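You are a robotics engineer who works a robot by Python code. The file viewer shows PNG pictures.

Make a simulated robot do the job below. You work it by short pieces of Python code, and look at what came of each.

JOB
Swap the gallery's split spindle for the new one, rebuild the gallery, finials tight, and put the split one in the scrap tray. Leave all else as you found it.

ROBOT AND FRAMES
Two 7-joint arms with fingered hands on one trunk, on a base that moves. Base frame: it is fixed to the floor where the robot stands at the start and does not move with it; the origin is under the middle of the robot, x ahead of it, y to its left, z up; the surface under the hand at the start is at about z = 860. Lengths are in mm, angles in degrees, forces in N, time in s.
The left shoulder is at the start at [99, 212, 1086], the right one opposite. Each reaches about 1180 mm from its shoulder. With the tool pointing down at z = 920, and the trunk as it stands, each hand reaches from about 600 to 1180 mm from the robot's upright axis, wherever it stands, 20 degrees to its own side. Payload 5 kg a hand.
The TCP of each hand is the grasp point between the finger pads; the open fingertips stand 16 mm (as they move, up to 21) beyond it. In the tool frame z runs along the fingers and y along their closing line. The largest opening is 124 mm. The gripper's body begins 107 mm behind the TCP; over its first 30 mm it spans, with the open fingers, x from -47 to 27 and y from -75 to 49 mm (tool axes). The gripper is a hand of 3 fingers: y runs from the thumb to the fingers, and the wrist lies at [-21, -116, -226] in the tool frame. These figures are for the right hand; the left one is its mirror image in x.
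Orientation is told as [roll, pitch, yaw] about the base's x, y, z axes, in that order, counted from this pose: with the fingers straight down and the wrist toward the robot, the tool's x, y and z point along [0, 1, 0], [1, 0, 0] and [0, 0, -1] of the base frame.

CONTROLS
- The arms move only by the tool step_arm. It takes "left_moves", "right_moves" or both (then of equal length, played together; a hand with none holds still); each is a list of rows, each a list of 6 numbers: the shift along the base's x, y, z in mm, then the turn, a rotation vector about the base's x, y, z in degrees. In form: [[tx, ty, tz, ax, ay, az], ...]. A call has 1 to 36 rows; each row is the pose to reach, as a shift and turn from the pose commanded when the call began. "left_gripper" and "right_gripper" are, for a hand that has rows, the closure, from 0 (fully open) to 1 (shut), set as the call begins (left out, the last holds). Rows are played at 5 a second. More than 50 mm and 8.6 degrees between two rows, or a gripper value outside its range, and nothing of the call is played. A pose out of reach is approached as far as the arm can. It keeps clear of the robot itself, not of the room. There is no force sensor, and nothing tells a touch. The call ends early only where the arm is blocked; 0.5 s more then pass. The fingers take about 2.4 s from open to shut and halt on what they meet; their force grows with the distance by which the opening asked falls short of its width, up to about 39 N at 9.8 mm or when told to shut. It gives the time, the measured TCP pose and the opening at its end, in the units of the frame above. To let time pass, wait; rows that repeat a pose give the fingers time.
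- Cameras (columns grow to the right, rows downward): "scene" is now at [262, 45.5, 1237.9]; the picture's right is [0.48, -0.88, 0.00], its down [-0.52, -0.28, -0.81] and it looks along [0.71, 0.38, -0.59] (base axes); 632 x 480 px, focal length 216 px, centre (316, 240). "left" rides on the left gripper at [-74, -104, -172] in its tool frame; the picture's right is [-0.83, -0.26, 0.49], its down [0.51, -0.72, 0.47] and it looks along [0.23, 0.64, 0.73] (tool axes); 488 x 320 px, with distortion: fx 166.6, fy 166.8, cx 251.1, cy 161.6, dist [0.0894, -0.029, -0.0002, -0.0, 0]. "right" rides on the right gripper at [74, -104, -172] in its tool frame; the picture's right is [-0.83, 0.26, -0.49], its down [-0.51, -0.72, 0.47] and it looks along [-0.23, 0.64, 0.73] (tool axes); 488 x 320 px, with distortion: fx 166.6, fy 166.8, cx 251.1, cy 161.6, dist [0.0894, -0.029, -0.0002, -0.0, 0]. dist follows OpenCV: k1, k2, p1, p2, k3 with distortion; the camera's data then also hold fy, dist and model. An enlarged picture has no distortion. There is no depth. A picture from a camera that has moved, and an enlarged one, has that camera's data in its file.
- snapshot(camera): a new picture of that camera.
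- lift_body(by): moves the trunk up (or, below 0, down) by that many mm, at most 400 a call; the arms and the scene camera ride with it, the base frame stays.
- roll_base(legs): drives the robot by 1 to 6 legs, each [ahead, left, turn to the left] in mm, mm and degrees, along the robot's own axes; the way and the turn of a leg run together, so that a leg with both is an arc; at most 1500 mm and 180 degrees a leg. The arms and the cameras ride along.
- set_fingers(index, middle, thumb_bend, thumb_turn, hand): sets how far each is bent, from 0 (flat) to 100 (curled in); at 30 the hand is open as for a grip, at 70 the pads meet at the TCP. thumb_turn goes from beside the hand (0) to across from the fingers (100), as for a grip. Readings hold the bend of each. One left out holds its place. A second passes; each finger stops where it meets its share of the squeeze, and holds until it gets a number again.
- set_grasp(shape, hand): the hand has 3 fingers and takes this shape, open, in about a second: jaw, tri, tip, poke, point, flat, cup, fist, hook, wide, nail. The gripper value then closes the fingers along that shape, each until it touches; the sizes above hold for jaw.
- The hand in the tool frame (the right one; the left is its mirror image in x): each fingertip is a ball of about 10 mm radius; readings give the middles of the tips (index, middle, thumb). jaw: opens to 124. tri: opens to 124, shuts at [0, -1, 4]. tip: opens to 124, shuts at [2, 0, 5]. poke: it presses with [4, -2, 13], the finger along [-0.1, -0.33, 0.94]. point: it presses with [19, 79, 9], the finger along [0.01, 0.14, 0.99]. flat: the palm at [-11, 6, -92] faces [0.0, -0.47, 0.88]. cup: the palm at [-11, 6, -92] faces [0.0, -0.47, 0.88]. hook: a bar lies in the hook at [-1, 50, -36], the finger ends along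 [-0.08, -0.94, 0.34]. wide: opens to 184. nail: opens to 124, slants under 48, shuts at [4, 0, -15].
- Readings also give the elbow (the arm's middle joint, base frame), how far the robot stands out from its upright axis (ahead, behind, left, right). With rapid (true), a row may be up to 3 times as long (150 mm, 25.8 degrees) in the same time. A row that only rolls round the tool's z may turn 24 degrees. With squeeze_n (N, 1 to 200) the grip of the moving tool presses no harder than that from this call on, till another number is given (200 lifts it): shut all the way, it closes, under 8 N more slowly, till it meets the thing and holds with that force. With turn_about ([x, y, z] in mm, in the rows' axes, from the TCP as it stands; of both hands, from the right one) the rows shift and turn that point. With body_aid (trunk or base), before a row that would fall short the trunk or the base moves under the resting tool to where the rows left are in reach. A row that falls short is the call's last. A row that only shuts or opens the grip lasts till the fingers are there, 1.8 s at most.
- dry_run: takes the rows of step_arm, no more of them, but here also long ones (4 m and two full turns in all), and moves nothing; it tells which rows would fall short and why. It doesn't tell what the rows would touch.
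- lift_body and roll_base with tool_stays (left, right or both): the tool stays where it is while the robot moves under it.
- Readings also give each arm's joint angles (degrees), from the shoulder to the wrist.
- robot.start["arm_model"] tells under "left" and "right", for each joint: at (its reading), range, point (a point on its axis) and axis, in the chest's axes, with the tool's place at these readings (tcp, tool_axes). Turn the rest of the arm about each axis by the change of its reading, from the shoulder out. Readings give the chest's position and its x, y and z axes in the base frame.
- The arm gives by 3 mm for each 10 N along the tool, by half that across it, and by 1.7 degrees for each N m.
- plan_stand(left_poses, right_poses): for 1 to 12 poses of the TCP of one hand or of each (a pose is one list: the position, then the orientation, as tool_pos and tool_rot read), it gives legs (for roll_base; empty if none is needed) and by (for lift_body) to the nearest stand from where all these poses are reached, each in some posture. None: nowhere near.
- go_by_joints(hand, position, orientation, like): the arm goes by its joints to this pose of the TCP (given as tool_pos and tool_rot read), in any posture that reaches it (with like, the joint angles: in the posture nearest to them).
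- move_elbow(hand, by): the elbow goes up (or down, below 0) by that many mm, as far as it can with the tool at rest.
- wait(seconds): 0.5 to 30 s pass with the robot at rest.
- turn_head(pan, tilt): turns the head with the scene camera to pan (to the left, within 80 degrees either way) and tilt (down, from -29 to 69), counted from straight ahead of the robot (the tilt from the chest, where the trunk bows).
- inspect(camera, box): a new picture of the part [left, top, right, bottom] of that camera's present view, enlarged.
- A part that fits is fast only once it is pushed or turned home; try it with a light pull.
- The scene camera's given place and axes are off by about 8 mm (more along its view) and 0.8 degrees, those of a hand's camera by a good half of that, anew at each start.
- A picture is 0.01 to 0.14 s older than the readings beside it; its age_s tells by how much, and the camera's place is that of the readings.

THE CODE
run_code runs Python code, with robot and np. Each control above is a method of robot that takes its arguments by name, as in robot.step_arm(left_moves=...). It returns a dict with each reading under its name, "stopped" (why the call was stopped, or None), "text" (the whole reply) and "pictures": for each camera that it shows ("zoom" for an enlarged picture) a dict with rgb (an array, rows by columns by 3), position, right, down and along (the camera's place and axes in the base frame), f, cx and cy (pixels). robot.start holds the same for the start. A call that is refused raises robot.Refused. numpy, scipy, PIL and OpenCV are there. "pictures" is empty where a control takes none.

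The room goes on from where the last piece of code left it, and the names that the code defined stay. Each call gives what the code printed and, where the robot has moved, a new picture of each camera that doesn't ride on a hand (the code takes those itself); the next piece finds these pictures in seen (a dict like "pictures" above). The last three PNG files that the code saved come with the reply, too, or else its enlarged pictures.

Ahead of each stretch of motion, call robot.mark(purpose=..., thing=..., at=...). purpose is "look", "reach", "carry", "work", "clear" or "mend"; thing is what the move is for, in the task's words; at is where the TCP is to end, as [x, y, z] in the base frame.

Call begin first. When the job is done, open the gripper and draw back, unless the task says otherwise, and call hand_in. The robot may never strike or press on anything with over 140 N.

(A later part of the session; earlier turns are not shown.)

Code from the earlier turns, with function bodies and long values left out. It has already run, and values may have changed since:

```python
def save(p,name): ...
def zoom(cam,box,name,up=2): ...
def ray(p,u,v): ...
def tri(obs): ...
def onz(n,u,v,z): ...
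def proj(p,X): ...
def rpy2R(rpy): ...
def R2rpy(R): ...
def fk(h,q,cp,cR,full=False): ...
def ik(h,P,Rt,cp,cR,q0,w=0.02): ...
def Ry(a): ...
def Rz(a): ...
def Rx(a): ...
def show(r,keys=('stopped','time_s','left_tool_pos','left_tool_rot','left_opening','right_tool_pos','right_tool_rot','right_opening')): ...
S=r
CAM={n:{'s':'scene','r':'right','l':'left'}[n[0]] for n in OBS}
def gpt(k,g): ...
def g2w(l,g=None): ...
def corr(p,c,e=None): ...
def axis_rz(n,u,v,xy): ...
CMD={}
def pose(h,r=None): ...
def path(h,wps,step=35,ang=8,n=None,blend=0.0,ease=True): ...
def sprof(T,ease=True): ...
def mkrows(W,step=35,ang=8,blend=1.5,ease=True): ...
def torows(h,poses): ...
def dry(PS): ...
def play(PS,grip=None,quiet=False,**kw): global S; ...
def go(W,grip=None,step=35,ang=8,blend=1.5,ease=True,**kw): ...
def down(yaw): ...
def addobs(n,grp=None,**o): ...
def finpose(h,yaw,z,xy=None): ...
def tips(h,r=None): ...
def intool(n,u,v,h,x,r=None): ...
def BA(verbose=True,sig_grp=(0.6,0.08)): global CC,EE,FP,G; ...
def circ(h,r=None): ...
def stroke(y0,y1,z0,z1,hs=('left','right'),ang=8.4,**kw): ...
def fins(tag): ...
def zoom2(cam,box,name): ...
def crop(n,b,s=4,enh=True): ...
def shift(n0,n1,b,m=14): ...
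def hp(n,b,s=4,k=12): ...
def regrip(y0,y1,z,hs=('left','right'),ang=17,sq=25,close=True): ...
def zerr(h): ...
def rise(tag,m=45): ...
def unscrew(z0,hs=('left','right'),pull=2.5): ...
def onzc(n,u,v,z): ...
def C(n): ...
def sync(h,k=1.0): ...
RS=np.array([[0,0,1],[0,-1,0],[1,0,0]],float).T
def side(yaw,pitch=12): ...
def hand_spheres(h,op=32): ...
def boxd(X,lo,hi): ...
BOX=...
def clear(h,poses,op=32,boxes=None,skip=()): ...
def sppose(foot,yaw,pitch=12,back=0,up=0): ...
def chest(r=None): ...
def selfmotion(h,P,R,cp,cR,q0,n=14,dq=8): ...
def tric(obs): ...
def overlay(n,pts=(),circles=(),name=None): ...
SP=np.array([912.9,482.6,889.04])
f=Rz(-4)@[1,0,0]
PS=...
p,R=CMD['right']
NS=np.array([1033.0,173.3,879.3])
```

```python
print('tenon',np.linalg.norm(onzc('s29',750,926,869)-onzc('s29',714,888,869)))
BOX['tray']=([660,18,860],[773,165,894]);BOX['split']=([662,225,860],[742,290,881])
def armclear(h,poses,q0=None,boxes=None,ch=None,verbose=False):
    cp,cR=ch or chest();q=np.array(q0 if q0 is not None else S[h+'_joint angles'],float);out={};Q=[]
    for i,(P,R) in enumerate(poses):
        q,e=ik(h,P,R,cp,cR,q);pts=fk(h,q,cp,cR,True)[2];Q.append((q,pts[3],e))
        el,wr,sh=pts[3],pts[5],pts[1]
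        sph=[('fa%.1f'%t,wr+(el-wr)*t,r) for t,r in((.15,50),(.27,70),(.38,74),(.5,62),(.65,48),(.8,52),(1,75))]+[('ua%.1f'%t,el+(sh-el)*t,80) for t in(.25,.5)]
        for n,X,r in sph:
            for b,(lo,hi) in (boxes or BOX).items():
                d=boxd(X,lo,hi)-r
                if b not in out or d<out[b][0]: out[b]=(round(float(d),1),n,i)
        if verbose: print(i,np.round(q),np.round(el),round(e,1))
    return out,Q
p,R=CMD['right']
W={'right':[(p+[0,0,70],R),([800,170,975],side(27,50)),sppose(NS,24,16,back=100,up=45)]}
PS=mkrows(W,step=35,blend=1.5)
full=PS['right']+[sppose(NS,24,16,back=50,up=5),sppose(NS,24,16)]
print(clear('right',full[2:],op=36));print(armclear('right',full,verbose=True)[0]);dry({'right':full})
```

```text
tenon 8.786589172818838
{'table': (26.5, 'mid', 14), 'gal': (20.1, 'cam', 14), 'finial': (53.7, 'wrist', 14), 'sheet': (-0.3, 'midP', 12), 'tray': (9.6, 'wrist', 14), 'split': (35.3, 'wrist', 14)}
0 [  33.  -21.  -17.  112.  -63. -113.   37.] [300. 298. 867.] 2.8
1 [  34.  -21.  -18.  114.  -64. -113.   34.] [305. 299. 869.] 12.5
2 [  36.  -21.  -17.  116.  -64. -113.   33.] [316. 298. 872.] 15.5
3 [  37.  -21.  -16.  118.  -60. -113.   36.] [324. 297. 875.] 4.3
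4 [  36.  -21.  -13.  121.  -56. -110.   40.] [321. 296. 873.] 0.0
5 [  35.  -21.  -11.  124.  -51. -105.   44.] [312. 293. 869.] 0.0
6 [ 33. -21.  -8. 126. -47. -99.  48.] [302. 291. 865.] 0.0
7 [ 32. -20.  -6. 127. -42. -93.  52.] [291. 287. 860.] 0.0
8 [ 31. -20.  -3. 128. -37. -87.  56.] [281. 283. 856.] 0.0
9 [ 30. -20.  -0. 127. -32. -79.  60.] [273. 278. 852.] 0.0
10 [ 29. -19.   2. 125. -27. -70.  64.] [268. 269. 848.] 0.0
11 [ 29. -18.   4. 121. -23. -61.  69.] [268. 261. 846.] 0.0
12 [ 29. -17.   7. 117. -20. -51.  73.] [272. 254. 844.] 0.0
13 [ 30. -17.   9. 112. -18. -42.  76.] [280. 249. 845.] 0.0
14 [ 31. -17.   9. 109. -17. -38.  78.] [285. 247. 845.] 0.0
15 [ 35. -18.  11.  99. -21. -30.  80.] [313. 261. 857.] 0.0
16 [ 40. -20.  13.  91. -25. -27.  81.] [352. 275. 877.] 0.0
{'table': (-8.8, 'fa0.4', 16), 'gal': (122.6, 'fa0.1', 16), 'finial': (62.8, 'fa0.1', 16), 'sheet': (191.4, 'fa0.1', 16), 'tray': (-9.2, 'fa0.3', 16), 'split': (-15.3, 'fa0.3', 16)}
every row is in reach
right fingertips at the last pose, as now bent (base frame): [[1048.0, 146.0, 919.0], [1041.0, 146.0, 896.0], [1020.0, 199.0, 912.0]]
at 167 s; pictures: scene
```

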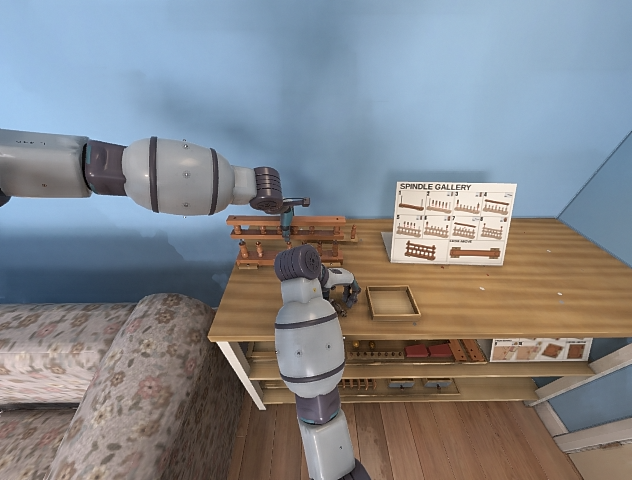

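```python
GN=sppose(NS,24,16)
p,R=CMD['right']
W={'right':[(p+[0,0,60],Rz(35)@Ry(95)@RS),([830,172,1010],side(24,25))]}
PS=mkrows(W,step=35,blend=1.5)
o,Q=armclear('right',PS['right']);print(o,clear('right',PS['right'][2:],op=36),np.round(Q[-1][0]),Q[-1][1])
cp,cR=chest()
for k,qq,pts in selfmotion('right',*PS['right'][-1],cp,cR,Q[-1][0],n=10,dq=22):
    if k<0 and k%2==0:
        rest=[(GN[0]+[-150,0,70],side(24,20)),(GN[0]+[-70,0,55],GN[1]),(GN[0]+[-20,-4,45],GN[1]),GN]
        o,Q2=armclear('right',rest,q0=qq)
        print(k,np.round(qq),np.round(pts[3]),'->',np.round(Q2[-1][0]),np.round(Q2[-1][1]),o)
print(clear('right',rest,op=36));dry(PS)
```

```text
{'table': (111.4, 'fa0.4', 0), 'gal': (235.3, 'fa0.1', 0), 'finial': (196.4, 'fa0.3', 0), 'sheet': (348.8, 'fa0.1', 12), 'tray': (146.6, 'fa0.3', 12), 'split': (130.8, 'fa0.4', 0)} {'table': (59.1, 'idx', 0), 'gal': (59.4, 'thb', 10), 'finial': (63.1, 'idx', 0), 'sheet': (89.7, 'midP', 10), 'tray': (53.3, 'mid', 0), 'split': (38.1, 'idx', 0)} [ 24. -19.  -0. 128. -25. -57.  76.] [226.53 269.04 841.77]
-8 [ 83.  51. -88. 128.  -7. -92. 170.] [ 466. -232. 1138.] -> [ 67.  35. -68.  91. -24. -64. 170.] [ 478. -132. 1017.] {'table': (41.7, 'fa0.3', 3), 'gal': (124.8, 'fa0.1', 3), 'finial': (113.1, 'fa0.1', 3), 'sheet': (139.6, 'fa0.3', 3), 'tray': (7.7, 'fa0.3', 3), 'split': (69.5, 'fa0.1', 3)}
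-6 [ 59.  46. -60. 128. -14. -89. 152.] [ 403. -207. 1022.] -> [ 63.  33. -62.  91. -26. -62. 166.] [ 464. -121.  993.] {'table': (35.3, 'fa0.3', 3), 'gal': (125.9, 'fa0.1', 3), 'finial': (111.1, 'fa0.1', 3), 'sheet': (143.5, 'fa0.1', 3), 'tray': (1.3, 'fa0.3', 3), 'split': (65.9, 'fa0.1', 3)}
-4 [ 39.  31. -35. 128. -22. -82. 130.] [ 325. -114.  901.] -> [ 48.  22. -36.  91. -32. -53. 146.] [404. -42. 903.] {'table': (1.2, 'fa0.4', 3), 'gal': (128.7, 'fa0.1', 3), 'finial': (99.1, 'fa0.1', 3), 'sheet': (157.2, 'fa0.1', 3), 'tray': (-26.6, 'fa0.4', 3), 'split': (46.3, 'fa0.3', 3)}
-2 [ 27.   8. -15. 128. -26. -70. 104.] [255.  62. 824.] -> [ 40.   3. -12.  91. -35. -41. 121.] [358.  98. 851.] {'table': (-18.7, 'fa0.4', 3), 'gal': (127.7, 'fa0.1', 3), 'finial': (81.9, 'fa0.1', 3), 'sheet': (174.5, 'fa0.1', 3), 'tray': (-37.2, 'fa0.3', 3), 'split': (6.9, 'fa0.3', 3)}
{'table': (26.5, 'mid', 3), 'gal': (15.9, 'thbI', 1), 'finial': (53.7, 'wrist', 3), 'sheet': (32.1, 'kn2', 2), 'tray': (9.6, 'wrist', 3), 'split': (35.3, 'wrist', 3)}
every row is in reach
right fingertips at the last pose, as now bent (base frame): [[849.0, 147.0, 1015.0], [839.0, 145.0, 993.0], [820.0, 199.0, 1008.0]]
at 167 s; pictures: scene
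```

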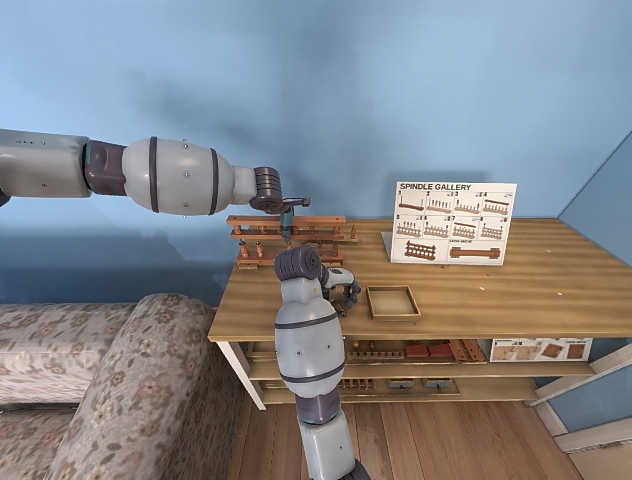

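```python
CAM['m1']='scene';b=onzc('m1',937,588,860);print(b,axis_rz('m1',942,562,b[:2]))
robot.mark(purpose='reach',thing='new spindle',at=[1030,172,913])
r=play(PS)
print(S['right_elbow'])
zoom('scene',[290,205,430,330],'s30')
```

```text
[661.19 158.08 860.  ] [ 2.  32.9]
t169.7 right [ 829.9  172.1 1010.4] [65.1, 0.1, -65.7] err [-0.1  0.1  0.4] [ 0.13 -0.05  0.3 ] open 35.9 [[9.2, 26.8, 5.4], [-16.3, 27.8, 5.4], [1.0, -28.7, 3.4]] q [28.2, 12.6, -18.5, 128.3, -25.6, -72.0, 109.2]
[261.0, 23.9, 832.6]
s30 (480, 632, 3) {'position': array([ 324. ,  328.1, 1457.9]), 'right': array([-0., -1.,  0.]), 'down': array([-0.64,  0.  , -0.77]), 'along': array([ 0.77, -0.  , -0.64]), 'f': np.float64(831.1), 'cx': np.float64(147.0), 'cy': np.float64(134.4), 'age_s': np.float64(0.023), 'up': np.int64(2)}
at 170 s; pictures: scene, s30.png
```

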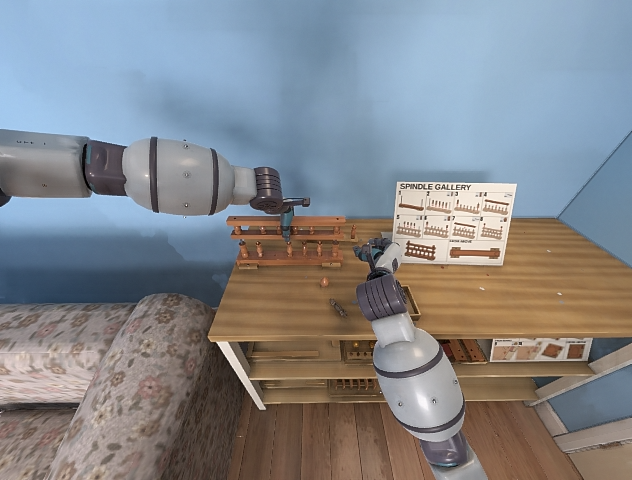

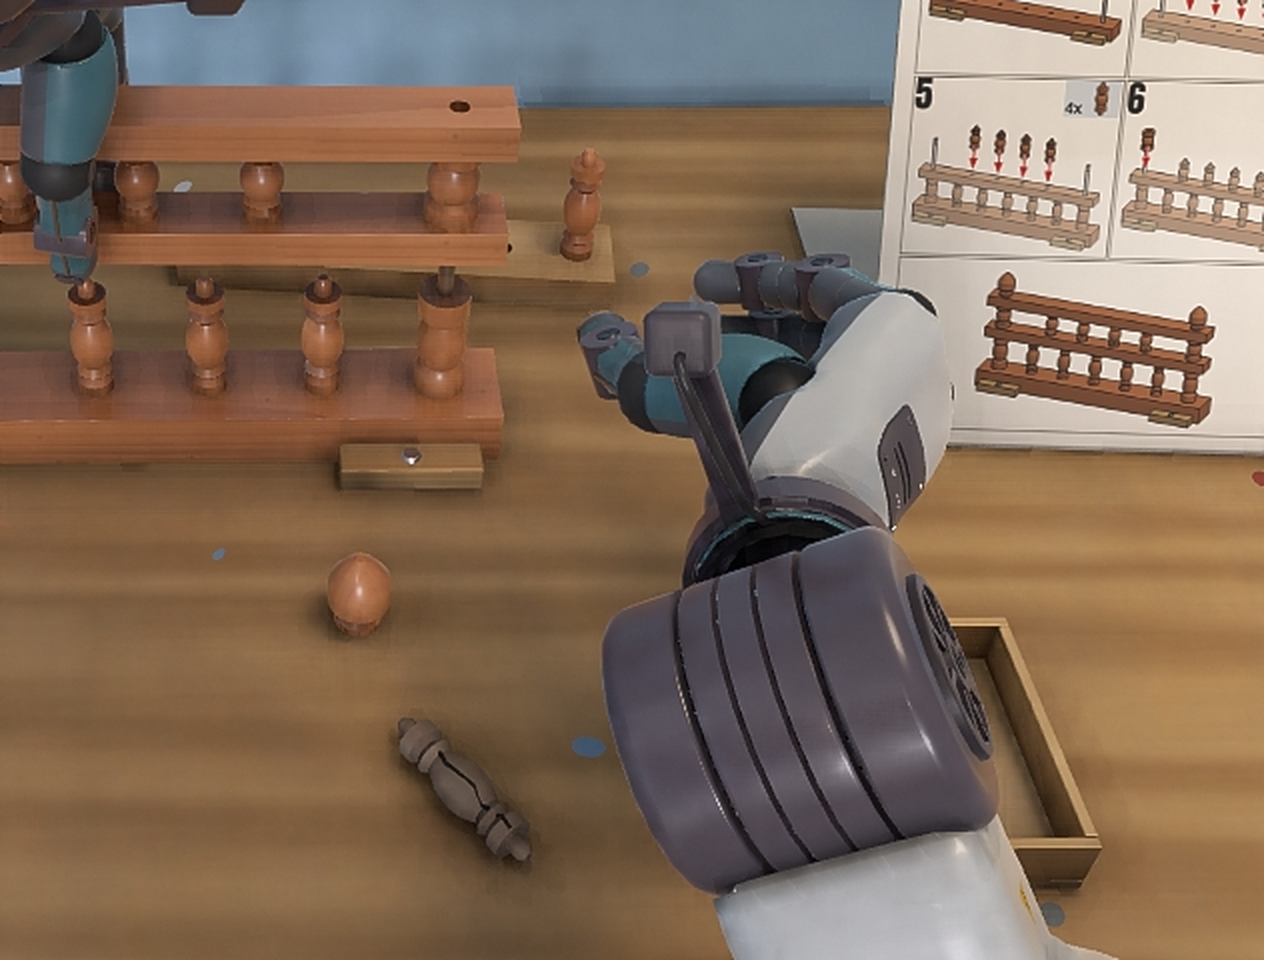

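```python
r=robot.move_elbow(hand='right',by=300);S=r;print(r['stopped'],r['right_elbow'],r['right_joint angles'],r['right_tool_pos'],r['left_tool_pos'])
GN=sppose(NS,24,18)
PS=mkrows({'right':[(GN[0]+[-90,-6,62],GN[1]),(GN[0]+[-26,-11,40],GN[1])]},step=30,blend=1)
print(clear('right',PS['right'],op=36));o,Q=armclear('right',PS['right']+[GN]);print(o,Q[-1])
```

```text
None [460.9, -232.9, 1128.0] [81.0, 50.7, -85.8, 128.3, -7.4, -91.8, 168.6] [830.0, 172.0, 1010.3] [915.0, 427.6, 996.1]
{'table': (66.5, 'mid', 7), 'gal': (19.1, 'thb', 2), 'finial': (92.9, 'wrist', 7), 'sheet': (25.2, 'kn2', 7), 'tray': (53.8, 'wrist', 7), 'split': (75.9, 'wrist', 7)}
{'table': (52.1, 'fa0.3', 8), 'gal': (122.5, 'fa0.1', 8), 'finial': (116.4, 'fa0.1', 8), 'sheet': (135.5, 'fa0.3', 8), 'tray': (18.1, 'fa0.3', 8), 'split': (76.3, 'fa0.1', 8)} (array([ 70.55,  36.04, -71.85,  91.69, -20.08, -65.58, 170.  ]), array([ 488.85, -137.69, 1034.35]), np.float64(0.002715641402023223))
at 173 s; pictures: scene
```

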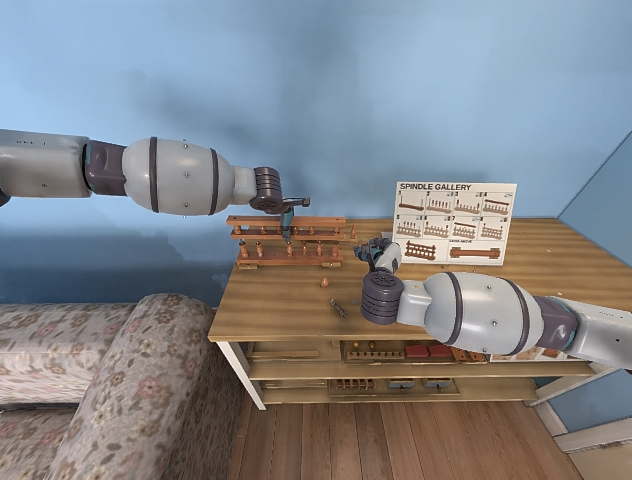

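```python
r=play(PS);print(S['right_elbow'])
zoom('scene',[325,205,405,265],'s31');zoom('right',[150,130,290,250],'r31')
for n in('s31','r31'): overlay(n,[NS+[0,0,z] for z in(0,30,60,70)],[(t,9.5) for t in tips('right')])
```

```text
t175.0 right [1002.6  160.4  952.4] [72.1, 0.0, -65.6] err [-1.29 -0.52 -0.9 ] [ 0.04 -0.09  0.4 ] open 35.9 [[9.2, 26.8, 5.4], [-16.3, 27.8, 5.4], [1.0, -28.7, 3.4]] q [57.5, 34.4, -51.5, 99.6, -22.1, -64.2, 154.1]
[430.4, -131.8, 977.5]
s31 (480, 632, 3) {'position': array([ 323.8,  328.1, 1458. ]), 'right': array([-0., -1.,  0.]), 'down': array([-0.64,  0.  , -0.77]), 'along': array([ 0.77, -0.  , -0.64]), 'f': np.float64(1709.9), 'cx': np.float64(-71.1), 'cy': np.float64(279.5), 'age_s': np.float64(0.029), 'up': np.int64(2)}
r31 (321, 488, 3) {'position': array([ 831.9,  196.6, 1075.7]), 'right': array([-0.55, -0.54, -0.64]), 'down': array([-0.03,  0.78, -0.63]), 'along': array([ 0.83, -0.33, -0.45]), 'f': np.float64(455.0), 'cx': np.float64(325.3), 'cy': np.float64(85.6), 'age_s': np.float64(0.03), 'up': np.int64(2)}
at 175 s; pictures: scene, r31.png, s31o.png, r31o.png
```

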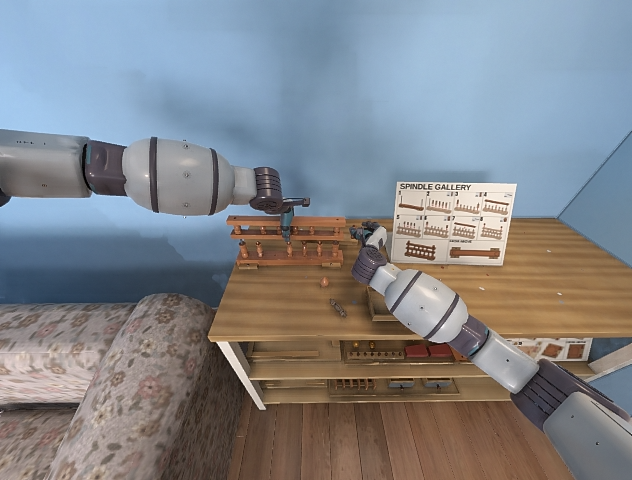

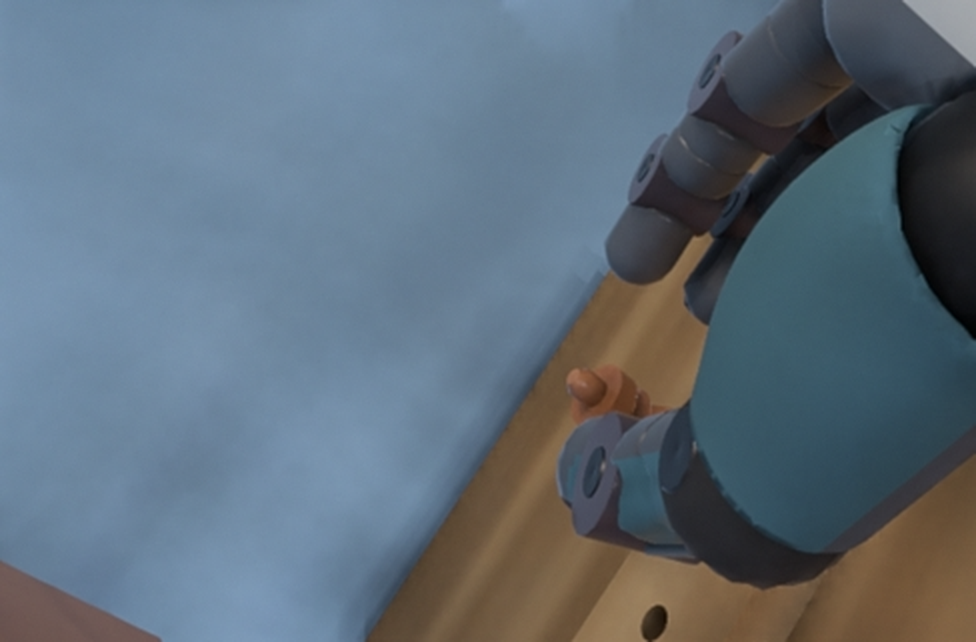

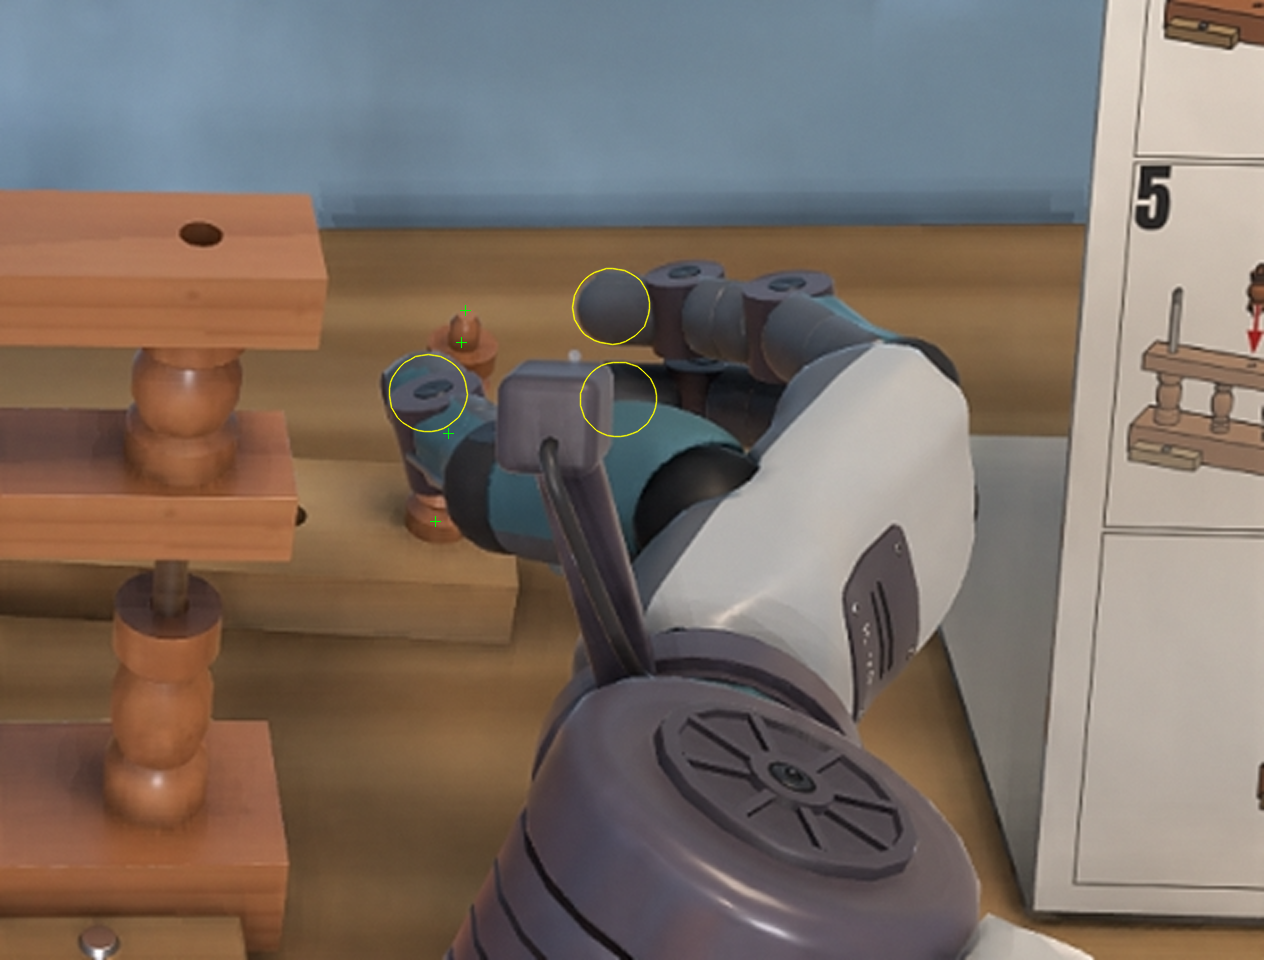

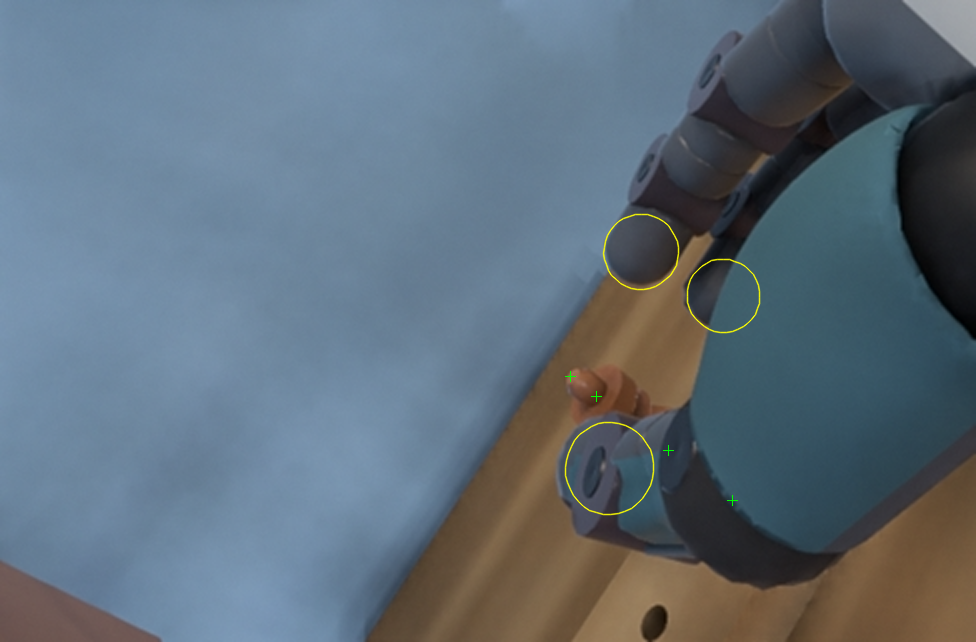

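```python
cp,cR=chest()
for pit in(18,20):
    Gp=sppose(NS,24,pit)
    o,Q=armclear('right',[Gp]);print(pit,o['tray'],o['table'],Q[-1][:2])
    for k,qq,pts in selfmotion('right',*Gp,cp,cR,Q[-1][0],n=3,dq=14):
        o,_=armclear('right',[Gp],q0=qq);print('  ',k,np.round(qq),np.round(pts[3]),o['tray'],o['table'])
print(tric([('s31',465,317),('r31',575,380)]))
```

```text
18 (-4.2, 'fa0.4', 0) (29.5, 'fa0.4', 0) (array([ 58.12,  30.52, -52.65,  91.4 , -25.62, -60.43, 157.04]), array([ 444.91, -101.12,  964.71]))
   -2 [ 70.  36. -72.  91. -20. -65. 170.] [ 487. -136. 1035.] (18.2, 'fa0.3', 0) (52.2, 'fa0.3', 0)
   -1 [ 64.  34. -62.  91. -23. -63. 164.] [ 466. -122.  999.] (8.7, 'fa0.3', 0) (42.7, 'fa0.3', 0)
   1 [ 53.  26. -43.  91. -28. -57. 150.] [424. -73. 932.] (-15.0, 'fa0.4', 0) (17.1, 'fa0.4', 0)
   2 [ 48.  21. -35.  91. -30. -54. 143.] [404. -37. 903.] (-22.8, 'fa0.4', 0) (6.0, 'fa0.4', 0)
   3 [ 45.  15. -27.  91. -32. -50. 135.] [386.   6. 879.] (-26.8, 'fa0.4', 0) (-3.0, 'fa0.4', 0)
20 (1.7, 'fa0.4', 0) (35.6, 'fa0.4', 0) (array([ 58.78,  30.68, -52.85,  91.79, -23.2 , -61.58, 154.62]), array([ 448.27, -102.28,  968.26]))
   -3 [ 74.  37. -75.  92. -17. -67. 170.] [ 498. -141. 1052.] (28.5, 'fa0.3', 0) (62.5, 'fa0.3', 0)
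   -2 [ 71.  36. -72.  92. -18. -66. 168.] [ 490. -137. 1040.] (25.1, 'fa0.3', 0) (59.1, 'fa0.3', 0)
   -1 [ 65.  34. -62.  92. -20. -64. 161.] [ 469. -123. 1003.] (15.0, 'fa0.4', 0) (49.0, 'fa0.4', 0)
   1 [ 53.  26. -44.  92. -26. -59. 148.] [427. -74. 935.] (-9.7, 'fa0.4', 0) (23.0, 'fa0.4', 0)
   2 [ 49.  21. -35.  92. -28. -56. 140.] [407. -38. 906.] (-18.4, 'fa0.4', 0) (11.8, 'fa0.4', 0)
   3 [ 45.  16. -27.  92. -30. -52. 132.] [389.   4. 881.] (-23.6, 'fa0.4', 0) (2.6, 'fa0.4', 0)
(array([1030.6 ,  173.59,  948.88]), array([0.06, 0.06]))
at 175 s; pictures: none, as the robot has not moved
```

```python
r=robot.move_elbow(hand='right',by=110);S=r;print(r['stopped'],r['right_elbow'],r['right_joint angles'])
sync('right',0.6)
NS=np.array([1032.4,173.2,879.3])
GN=sppose(NS,24,19,up=0.8)
r=go({'right':[(GN[0]+[-8,-3.5,14],GN[1]),GN]},step=20,blend=0.6,grip=dict(right=0.73))
print(S['right_elbow'],armclear('right',[GN])[0]['tray'])
zoom('scene',[325,205,405,265],'s32');zoom('right',[150,130,290,250],'r32')
overlay('r32',[NS+[0,0,z] for z in(0,30,60,70)],[(t,9.5) for t in tips('right')])
```

```text
None [490.3, -170.4, 1079.4] [76.3, 41.3, -78.4, 99.5, -15.4, -70.3, 172.3]
t177.9 right [1029.1  172.5  914.4] [70.7, 0.1, -65.9] err [-0.19  0.68  0.3 ] [-0.03  0.31  0.1 ] open 33.8 [[9.2, 26.8, 5.4], [-15.5, 25.7, 5.5], [0.2, -28.1, 2.8]] q [68.5, 35.5, -68.1, 92.3, -19.4, -65.2, 165.9]
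[481.3, -135.4, 1025.8] (18.1, 'fa0.3', 0)
s32 (480, 632, 3) {'position': array([ 324.8,  328.1, 1456.6]), 'right': array([-0., -1.,  0.]), 'down': array([-0.64,  0.  , -0.77]), 'along': array([ 0.77, -0.  , -0.64]), 'f': np.float64(1709.9), 'cx': np.float64(-71.1), 'cy': np.float64(279.5), 'age_s': np.float64(0.032), 'up': np.int64(2)}
r32 (321, 488, 3) {'position': array([ 861.4,  210.5, 1040.8]), 'right': array([-0.57, -0.54, -0.62]), 'down': array([-0.04,  0.77, -0.63]), 'along': array([ 0.82, -0.33, -0.46]), 'f': np.float64(455.0), 'cx': np.float64(325.3), 'cy': np.float64(85.6), 'age_s': np.float64(0.033), 'up': np.int64(2)}
at 178 s; pictures: scene, s32.png, r32.png, r32o.png
```

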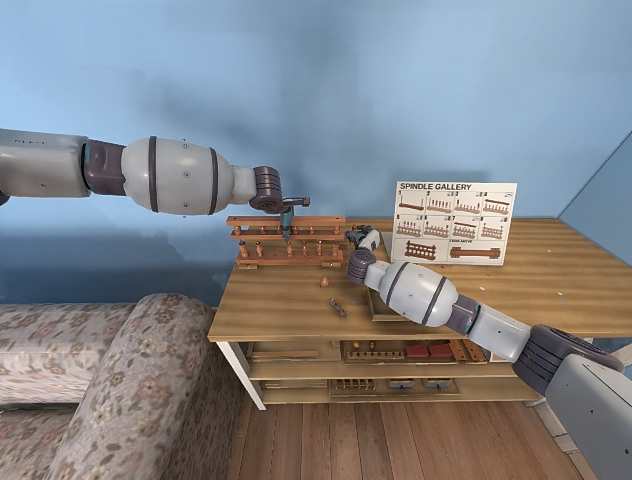

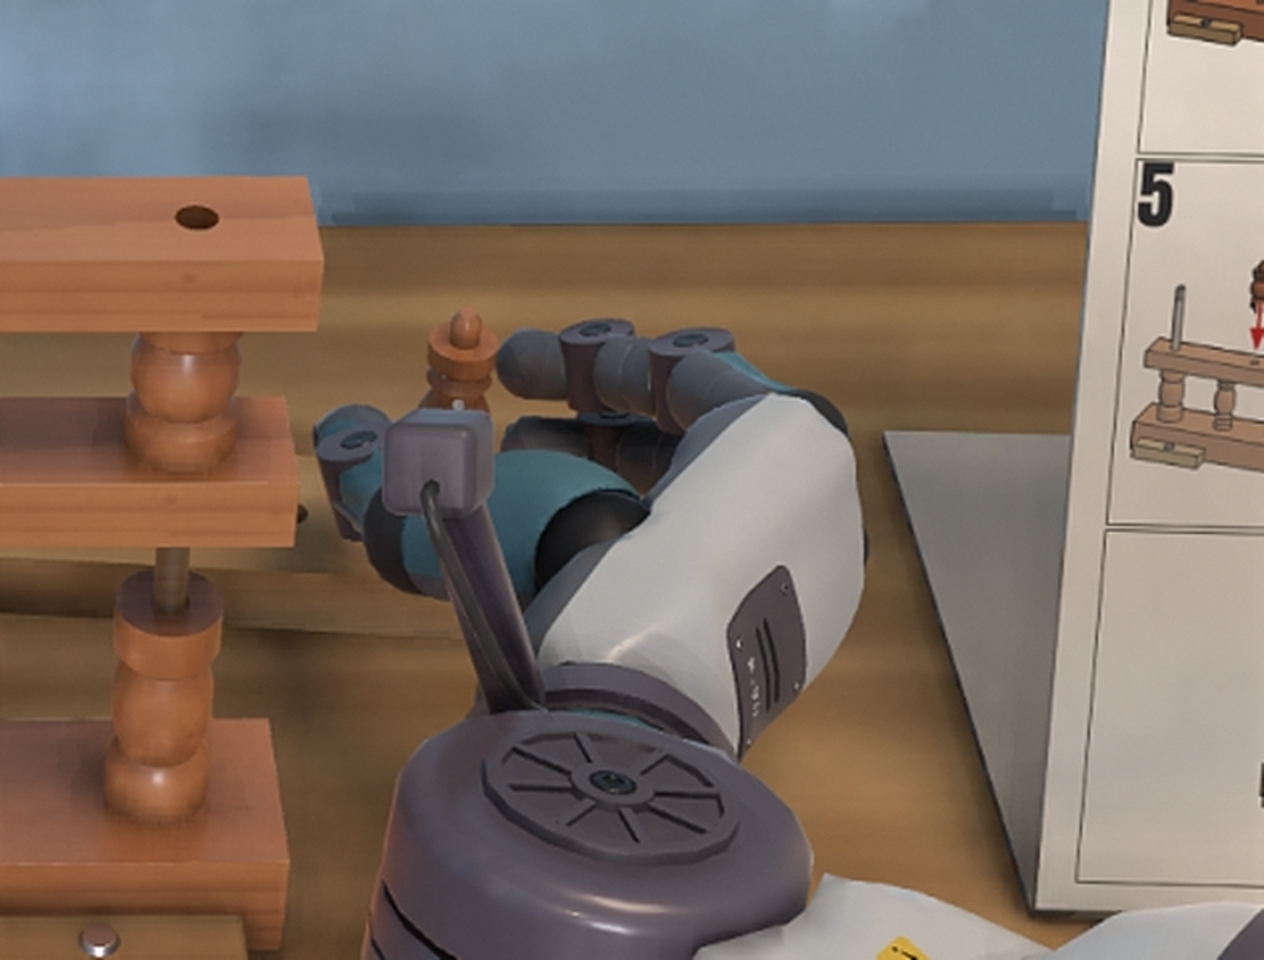

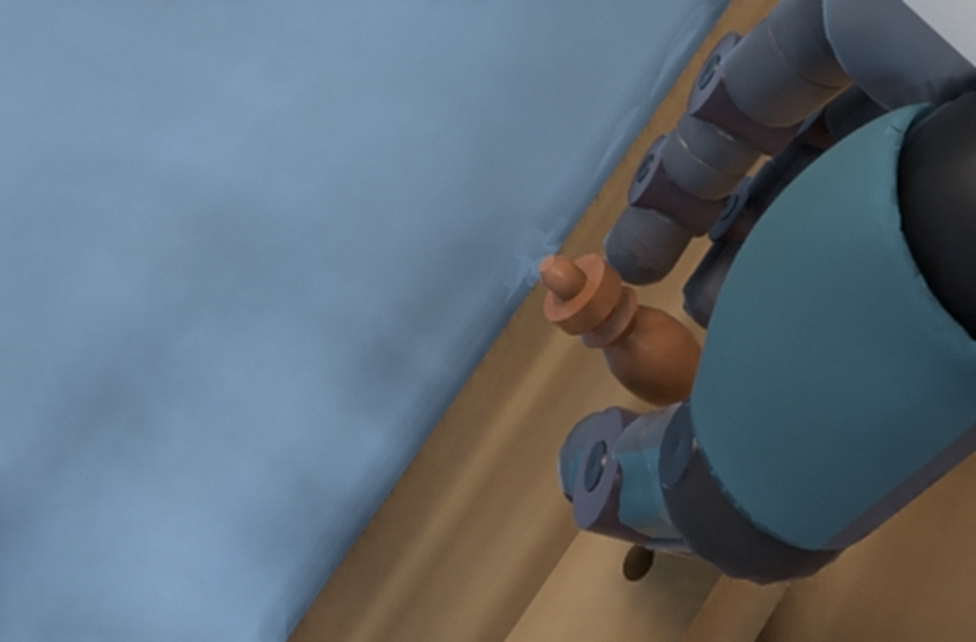

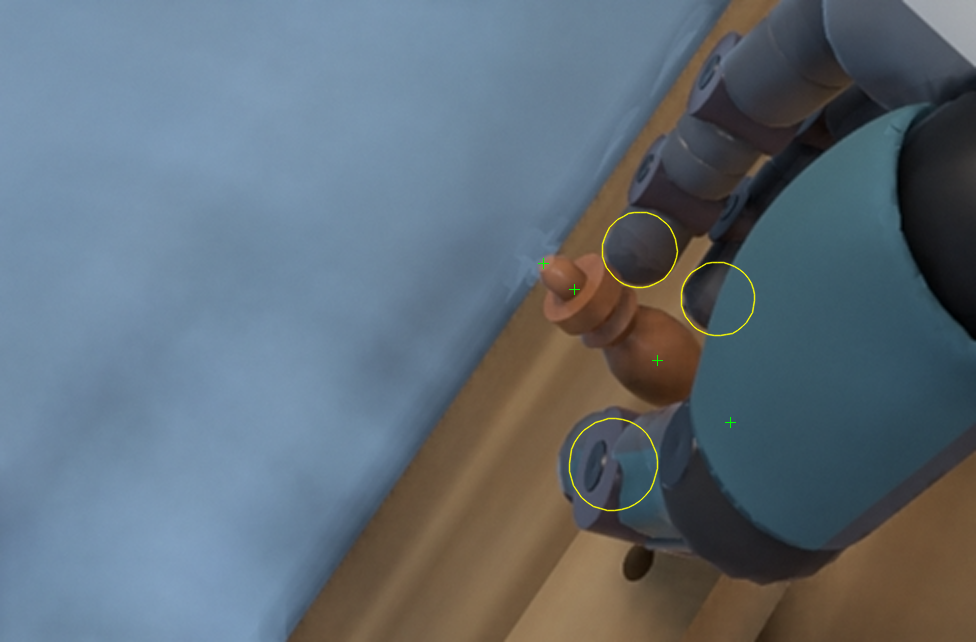

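```python
p,R=CMD['right'];p=p+R[:,1]*2.2
r=play({'right':[(p,R)]*2},quiet=True)
r=play({'right':[(p,R)]},grip=dict(right=1),squeeze_n=6)
zoom2('right',[150,130,290,250],'r33a');S33=S
robot.mark(purpose='carry',thing='new spindle',at=[910,483,924])
r=play({'right':[(p+[0,0,dz],R) for dz in(2,6,12,20,28)]})
zoom('right',[150,130,290,250],'r33');zoom('scene',[325,205,405,265],'s33');zoom('left',[300,80,400,160],'l33')
```

```text
t179.7 right [1029.2  170.   914. ] [70.6, 0.1, -66.0] err [-0.99  0.19 -0.1 ] [-0.07  0.41  0.  ] open 15.7 [[9.2, 14.8, 4.8], [-16.8, 14.9, 5.7], [-0.3, -21.4, 3.6]] q [67.5, 35.3, -66.8, 92.1, -19.9, -64.7, 165.2]
t181.2 right [1029.4  172.1  941.1] [70.9, 0.1, -65.8] err [-0.79  2.29 -1.  ] [0.05 0.13 0.2 ] open 13.0 [[8.1, 14.5, 5.2], [-14.8, 14.2, 4.9], [0.1, -19.7, 4.2]] q [61.8, 32.8, -55.7, 94.2, -20.9, -63.7, 155.9]
r33 (321, 488, 3) {'position': array([ 862.3,  209.4, 1067.1]), 'right': array([-0.57, -0.54, -0.62]), 'down': array([-0.04,  0.77, -0.63]), 'along': array([ 0.82, -0.33, -0.46]), 'f': np.float64(455.0), 'cx': np.float64(325.3), 'cy': np.float64(85.6), 'age_s': np.float64(0.037), 'up': np.int64(2)}
s33 (480, 632, 3) {'position': array([ 324. ,  328.1, 1458. ]), 'right': array([-0., -1.,  0.]), 'down': array([-0.64,  0.  , -0.77]), 'along': array([ 0.77, -0.  , -0.64]), 'f': np.float64(1709.9), 'cx': np.float64(-71.1), 'cy': np.float64(279.5), 'age_s': np.float64(0.036), 'up': np.int64(2)}
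l33 (321, 488, 3) {'position': array([ 811.6,  355.5, 1169.9]), 'right': array([-0.25, -0.84, -0.48]), 'down': array([-0.73,  0.49, -0.48]), 'along': array([ 0.64,  0.23, -0.73]), 'f': np.float64(685.4), 'cx': np.float64(-145.9), 'cy': np.float64(327.0), 'age_s': np.float64(0.04), 'up': np.int64(2)}
at 181 s; pictures: scene, r33.png, s33.png, l33.png
```

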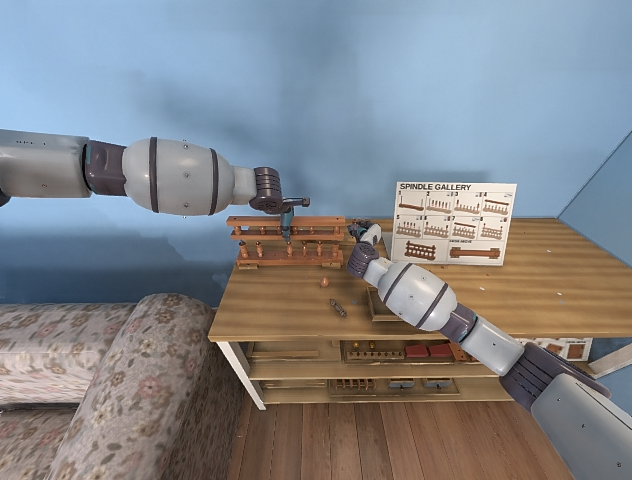

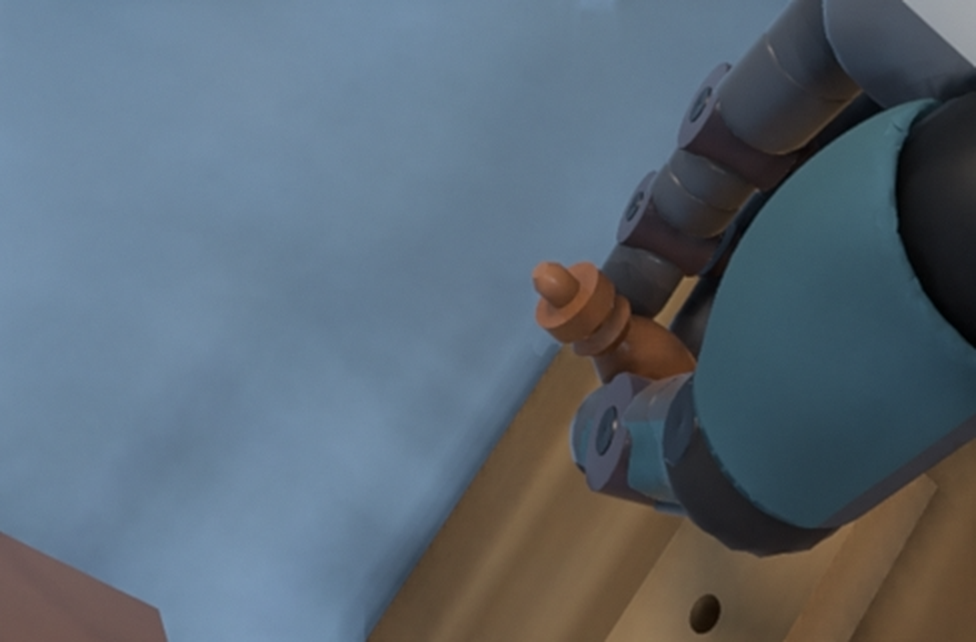

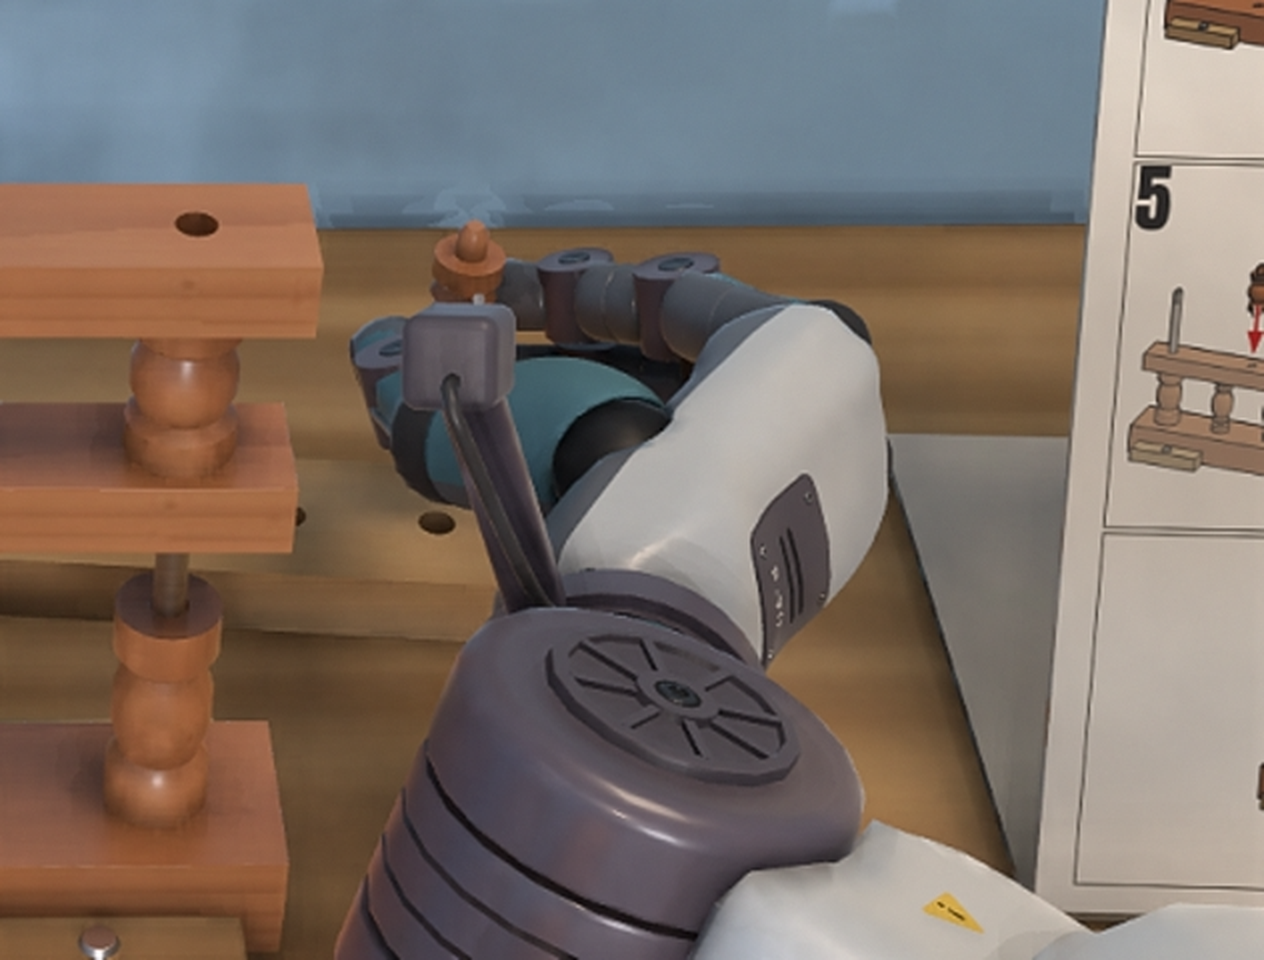

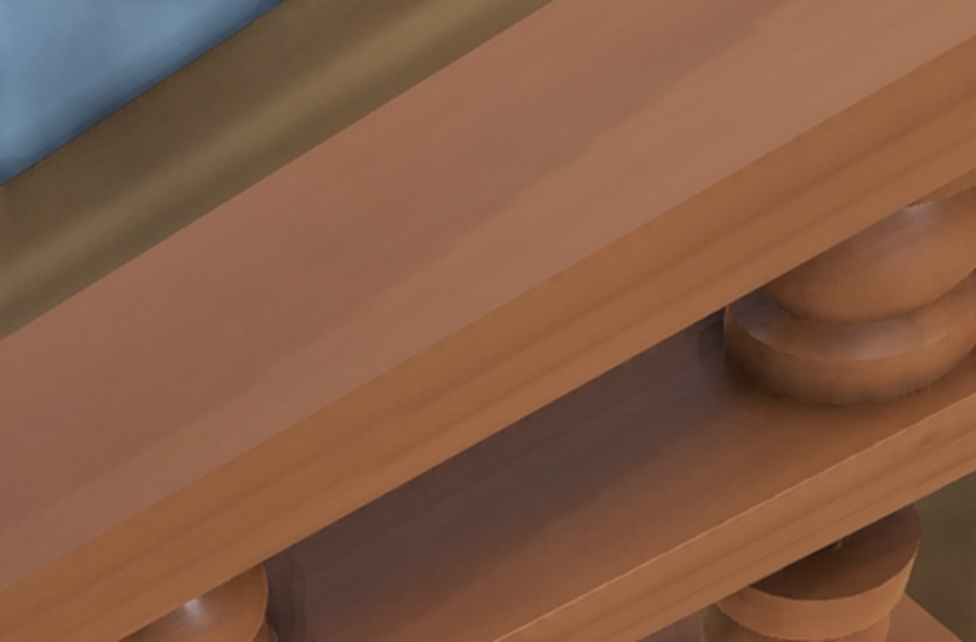

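```python
p,R=CMD['right']
PRE=sppose(SP,-4,19,back=62,up=17)
W={'right':[(p+[-30,-8,50],R),([835,165,1005],side(22,19)),([815,330,990],side(8,19)),(PRE[0]+[-15,-20,8],side(-3,19)),PRE]}
PS=mkrows(W,step=38,blend=1.2);print(len(PS['right']),clear('right',PS['right'],op=16))
o,Q=armclear('right',PS['right'],q0=[45,22,-33,95,-26,-58,140]);print(o)
d=dry(PS)
if 'every row is in reach' in d['text']:
    r=play(PS);print(S['right_elbow'])
    zoom('scene',[240,220,320,280],'s34');zoom('right',[190,150,280,225],'r34');zoom('left',[260,230,380,320],'l34')
```

```text
17 {'table': (53.3, 'mid', 16), 'gal': (22.1, 'idx', 16), 'finial': (58.4, 'mid', 11), 'sheet': (27.6, 'kn2', 2), 'tray': (59.7, 'wrist', 0), 'split': (81.4, 'wrist', 0)}
{'table': (36.2, 'fa0.4', 0), 'gal': (133.0, 'fa0.1', 0), 'finial': (122.4, 'fa0.1', 0), 'sheet': (158.5, 'fa0.1', 0), 'tray': (6.1, 'fa0.4', 0), 'split': (73.6, 'fa0.3', 0)}
every row is in reach
right fingertips at the last pose, as now bent (base frame): [[854.0, 473.0, 946.0], [847.0, 474.0, 924.0], [853.0, 508.0, 939.0]]
t185.2 right [848.5 489.6 938.7] [71.0, -0.1, -94.1] err [ 0.84  2.44 -1.34] [-0.1   0.01 -0.1 ] open 15.6 [[8.3, 13.9, 5.3], [-14.8, 14.2, 4.9], [-1.4, -20.7, 3.2]] q [58.7, -7.9, -66.8, 81.2, -47.7, -115.0, 161.4]
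[468.5, 214.3, 929.3]
s34 (480, 632, 3) {'position': array([ 324.5,  328.1, 1457.3]), 'right': array([-0., -1.,  0.]), 'down': array([-0.64,  0.  , -0.77]), 'along': array([ 0.77, -0.  , -0.64]), 'f': np.float64(1709.9), 'cx': np.float64(600.4), 'cy': np.float64(161.0), 'age_s': np.float64(0.024), 'up': np.int64(2)}
r34 (321, 488, 3) {'position': array([ 716. ,  602.7, 1064.2]), 'right': array([-0.75, -0.21, -0.63]), 'down': array([ 0.33,  0.7 , -0.63]), 'along': array([ 0.57, -0.69, -0.45]), 'f': np.float64(721.7), 'cx': np.float64(312.3), 'cy': np.float64(50.0), 'age_s': np.float64(0.025), 'up': np.int64(2)}
l34 (321, 488, 3) {'position': array([ 811.7,  355.1, 1169.6]), 'right': array([-0.25, -0.84, -0.48]), 'down': array([-0.73,  0.49, -0.48]), 'along': array([ 0.64,  0.23, -0.73]), 'f': np.float64(629.3), 'cx': np.float64(-4.2), 'cy': np.float64(-246.3), 'age_s': np.float64(0.028), 'up': np.int64(2)}
at 185 s; pictures: scene, s34.png, r34.png, l34.png
```

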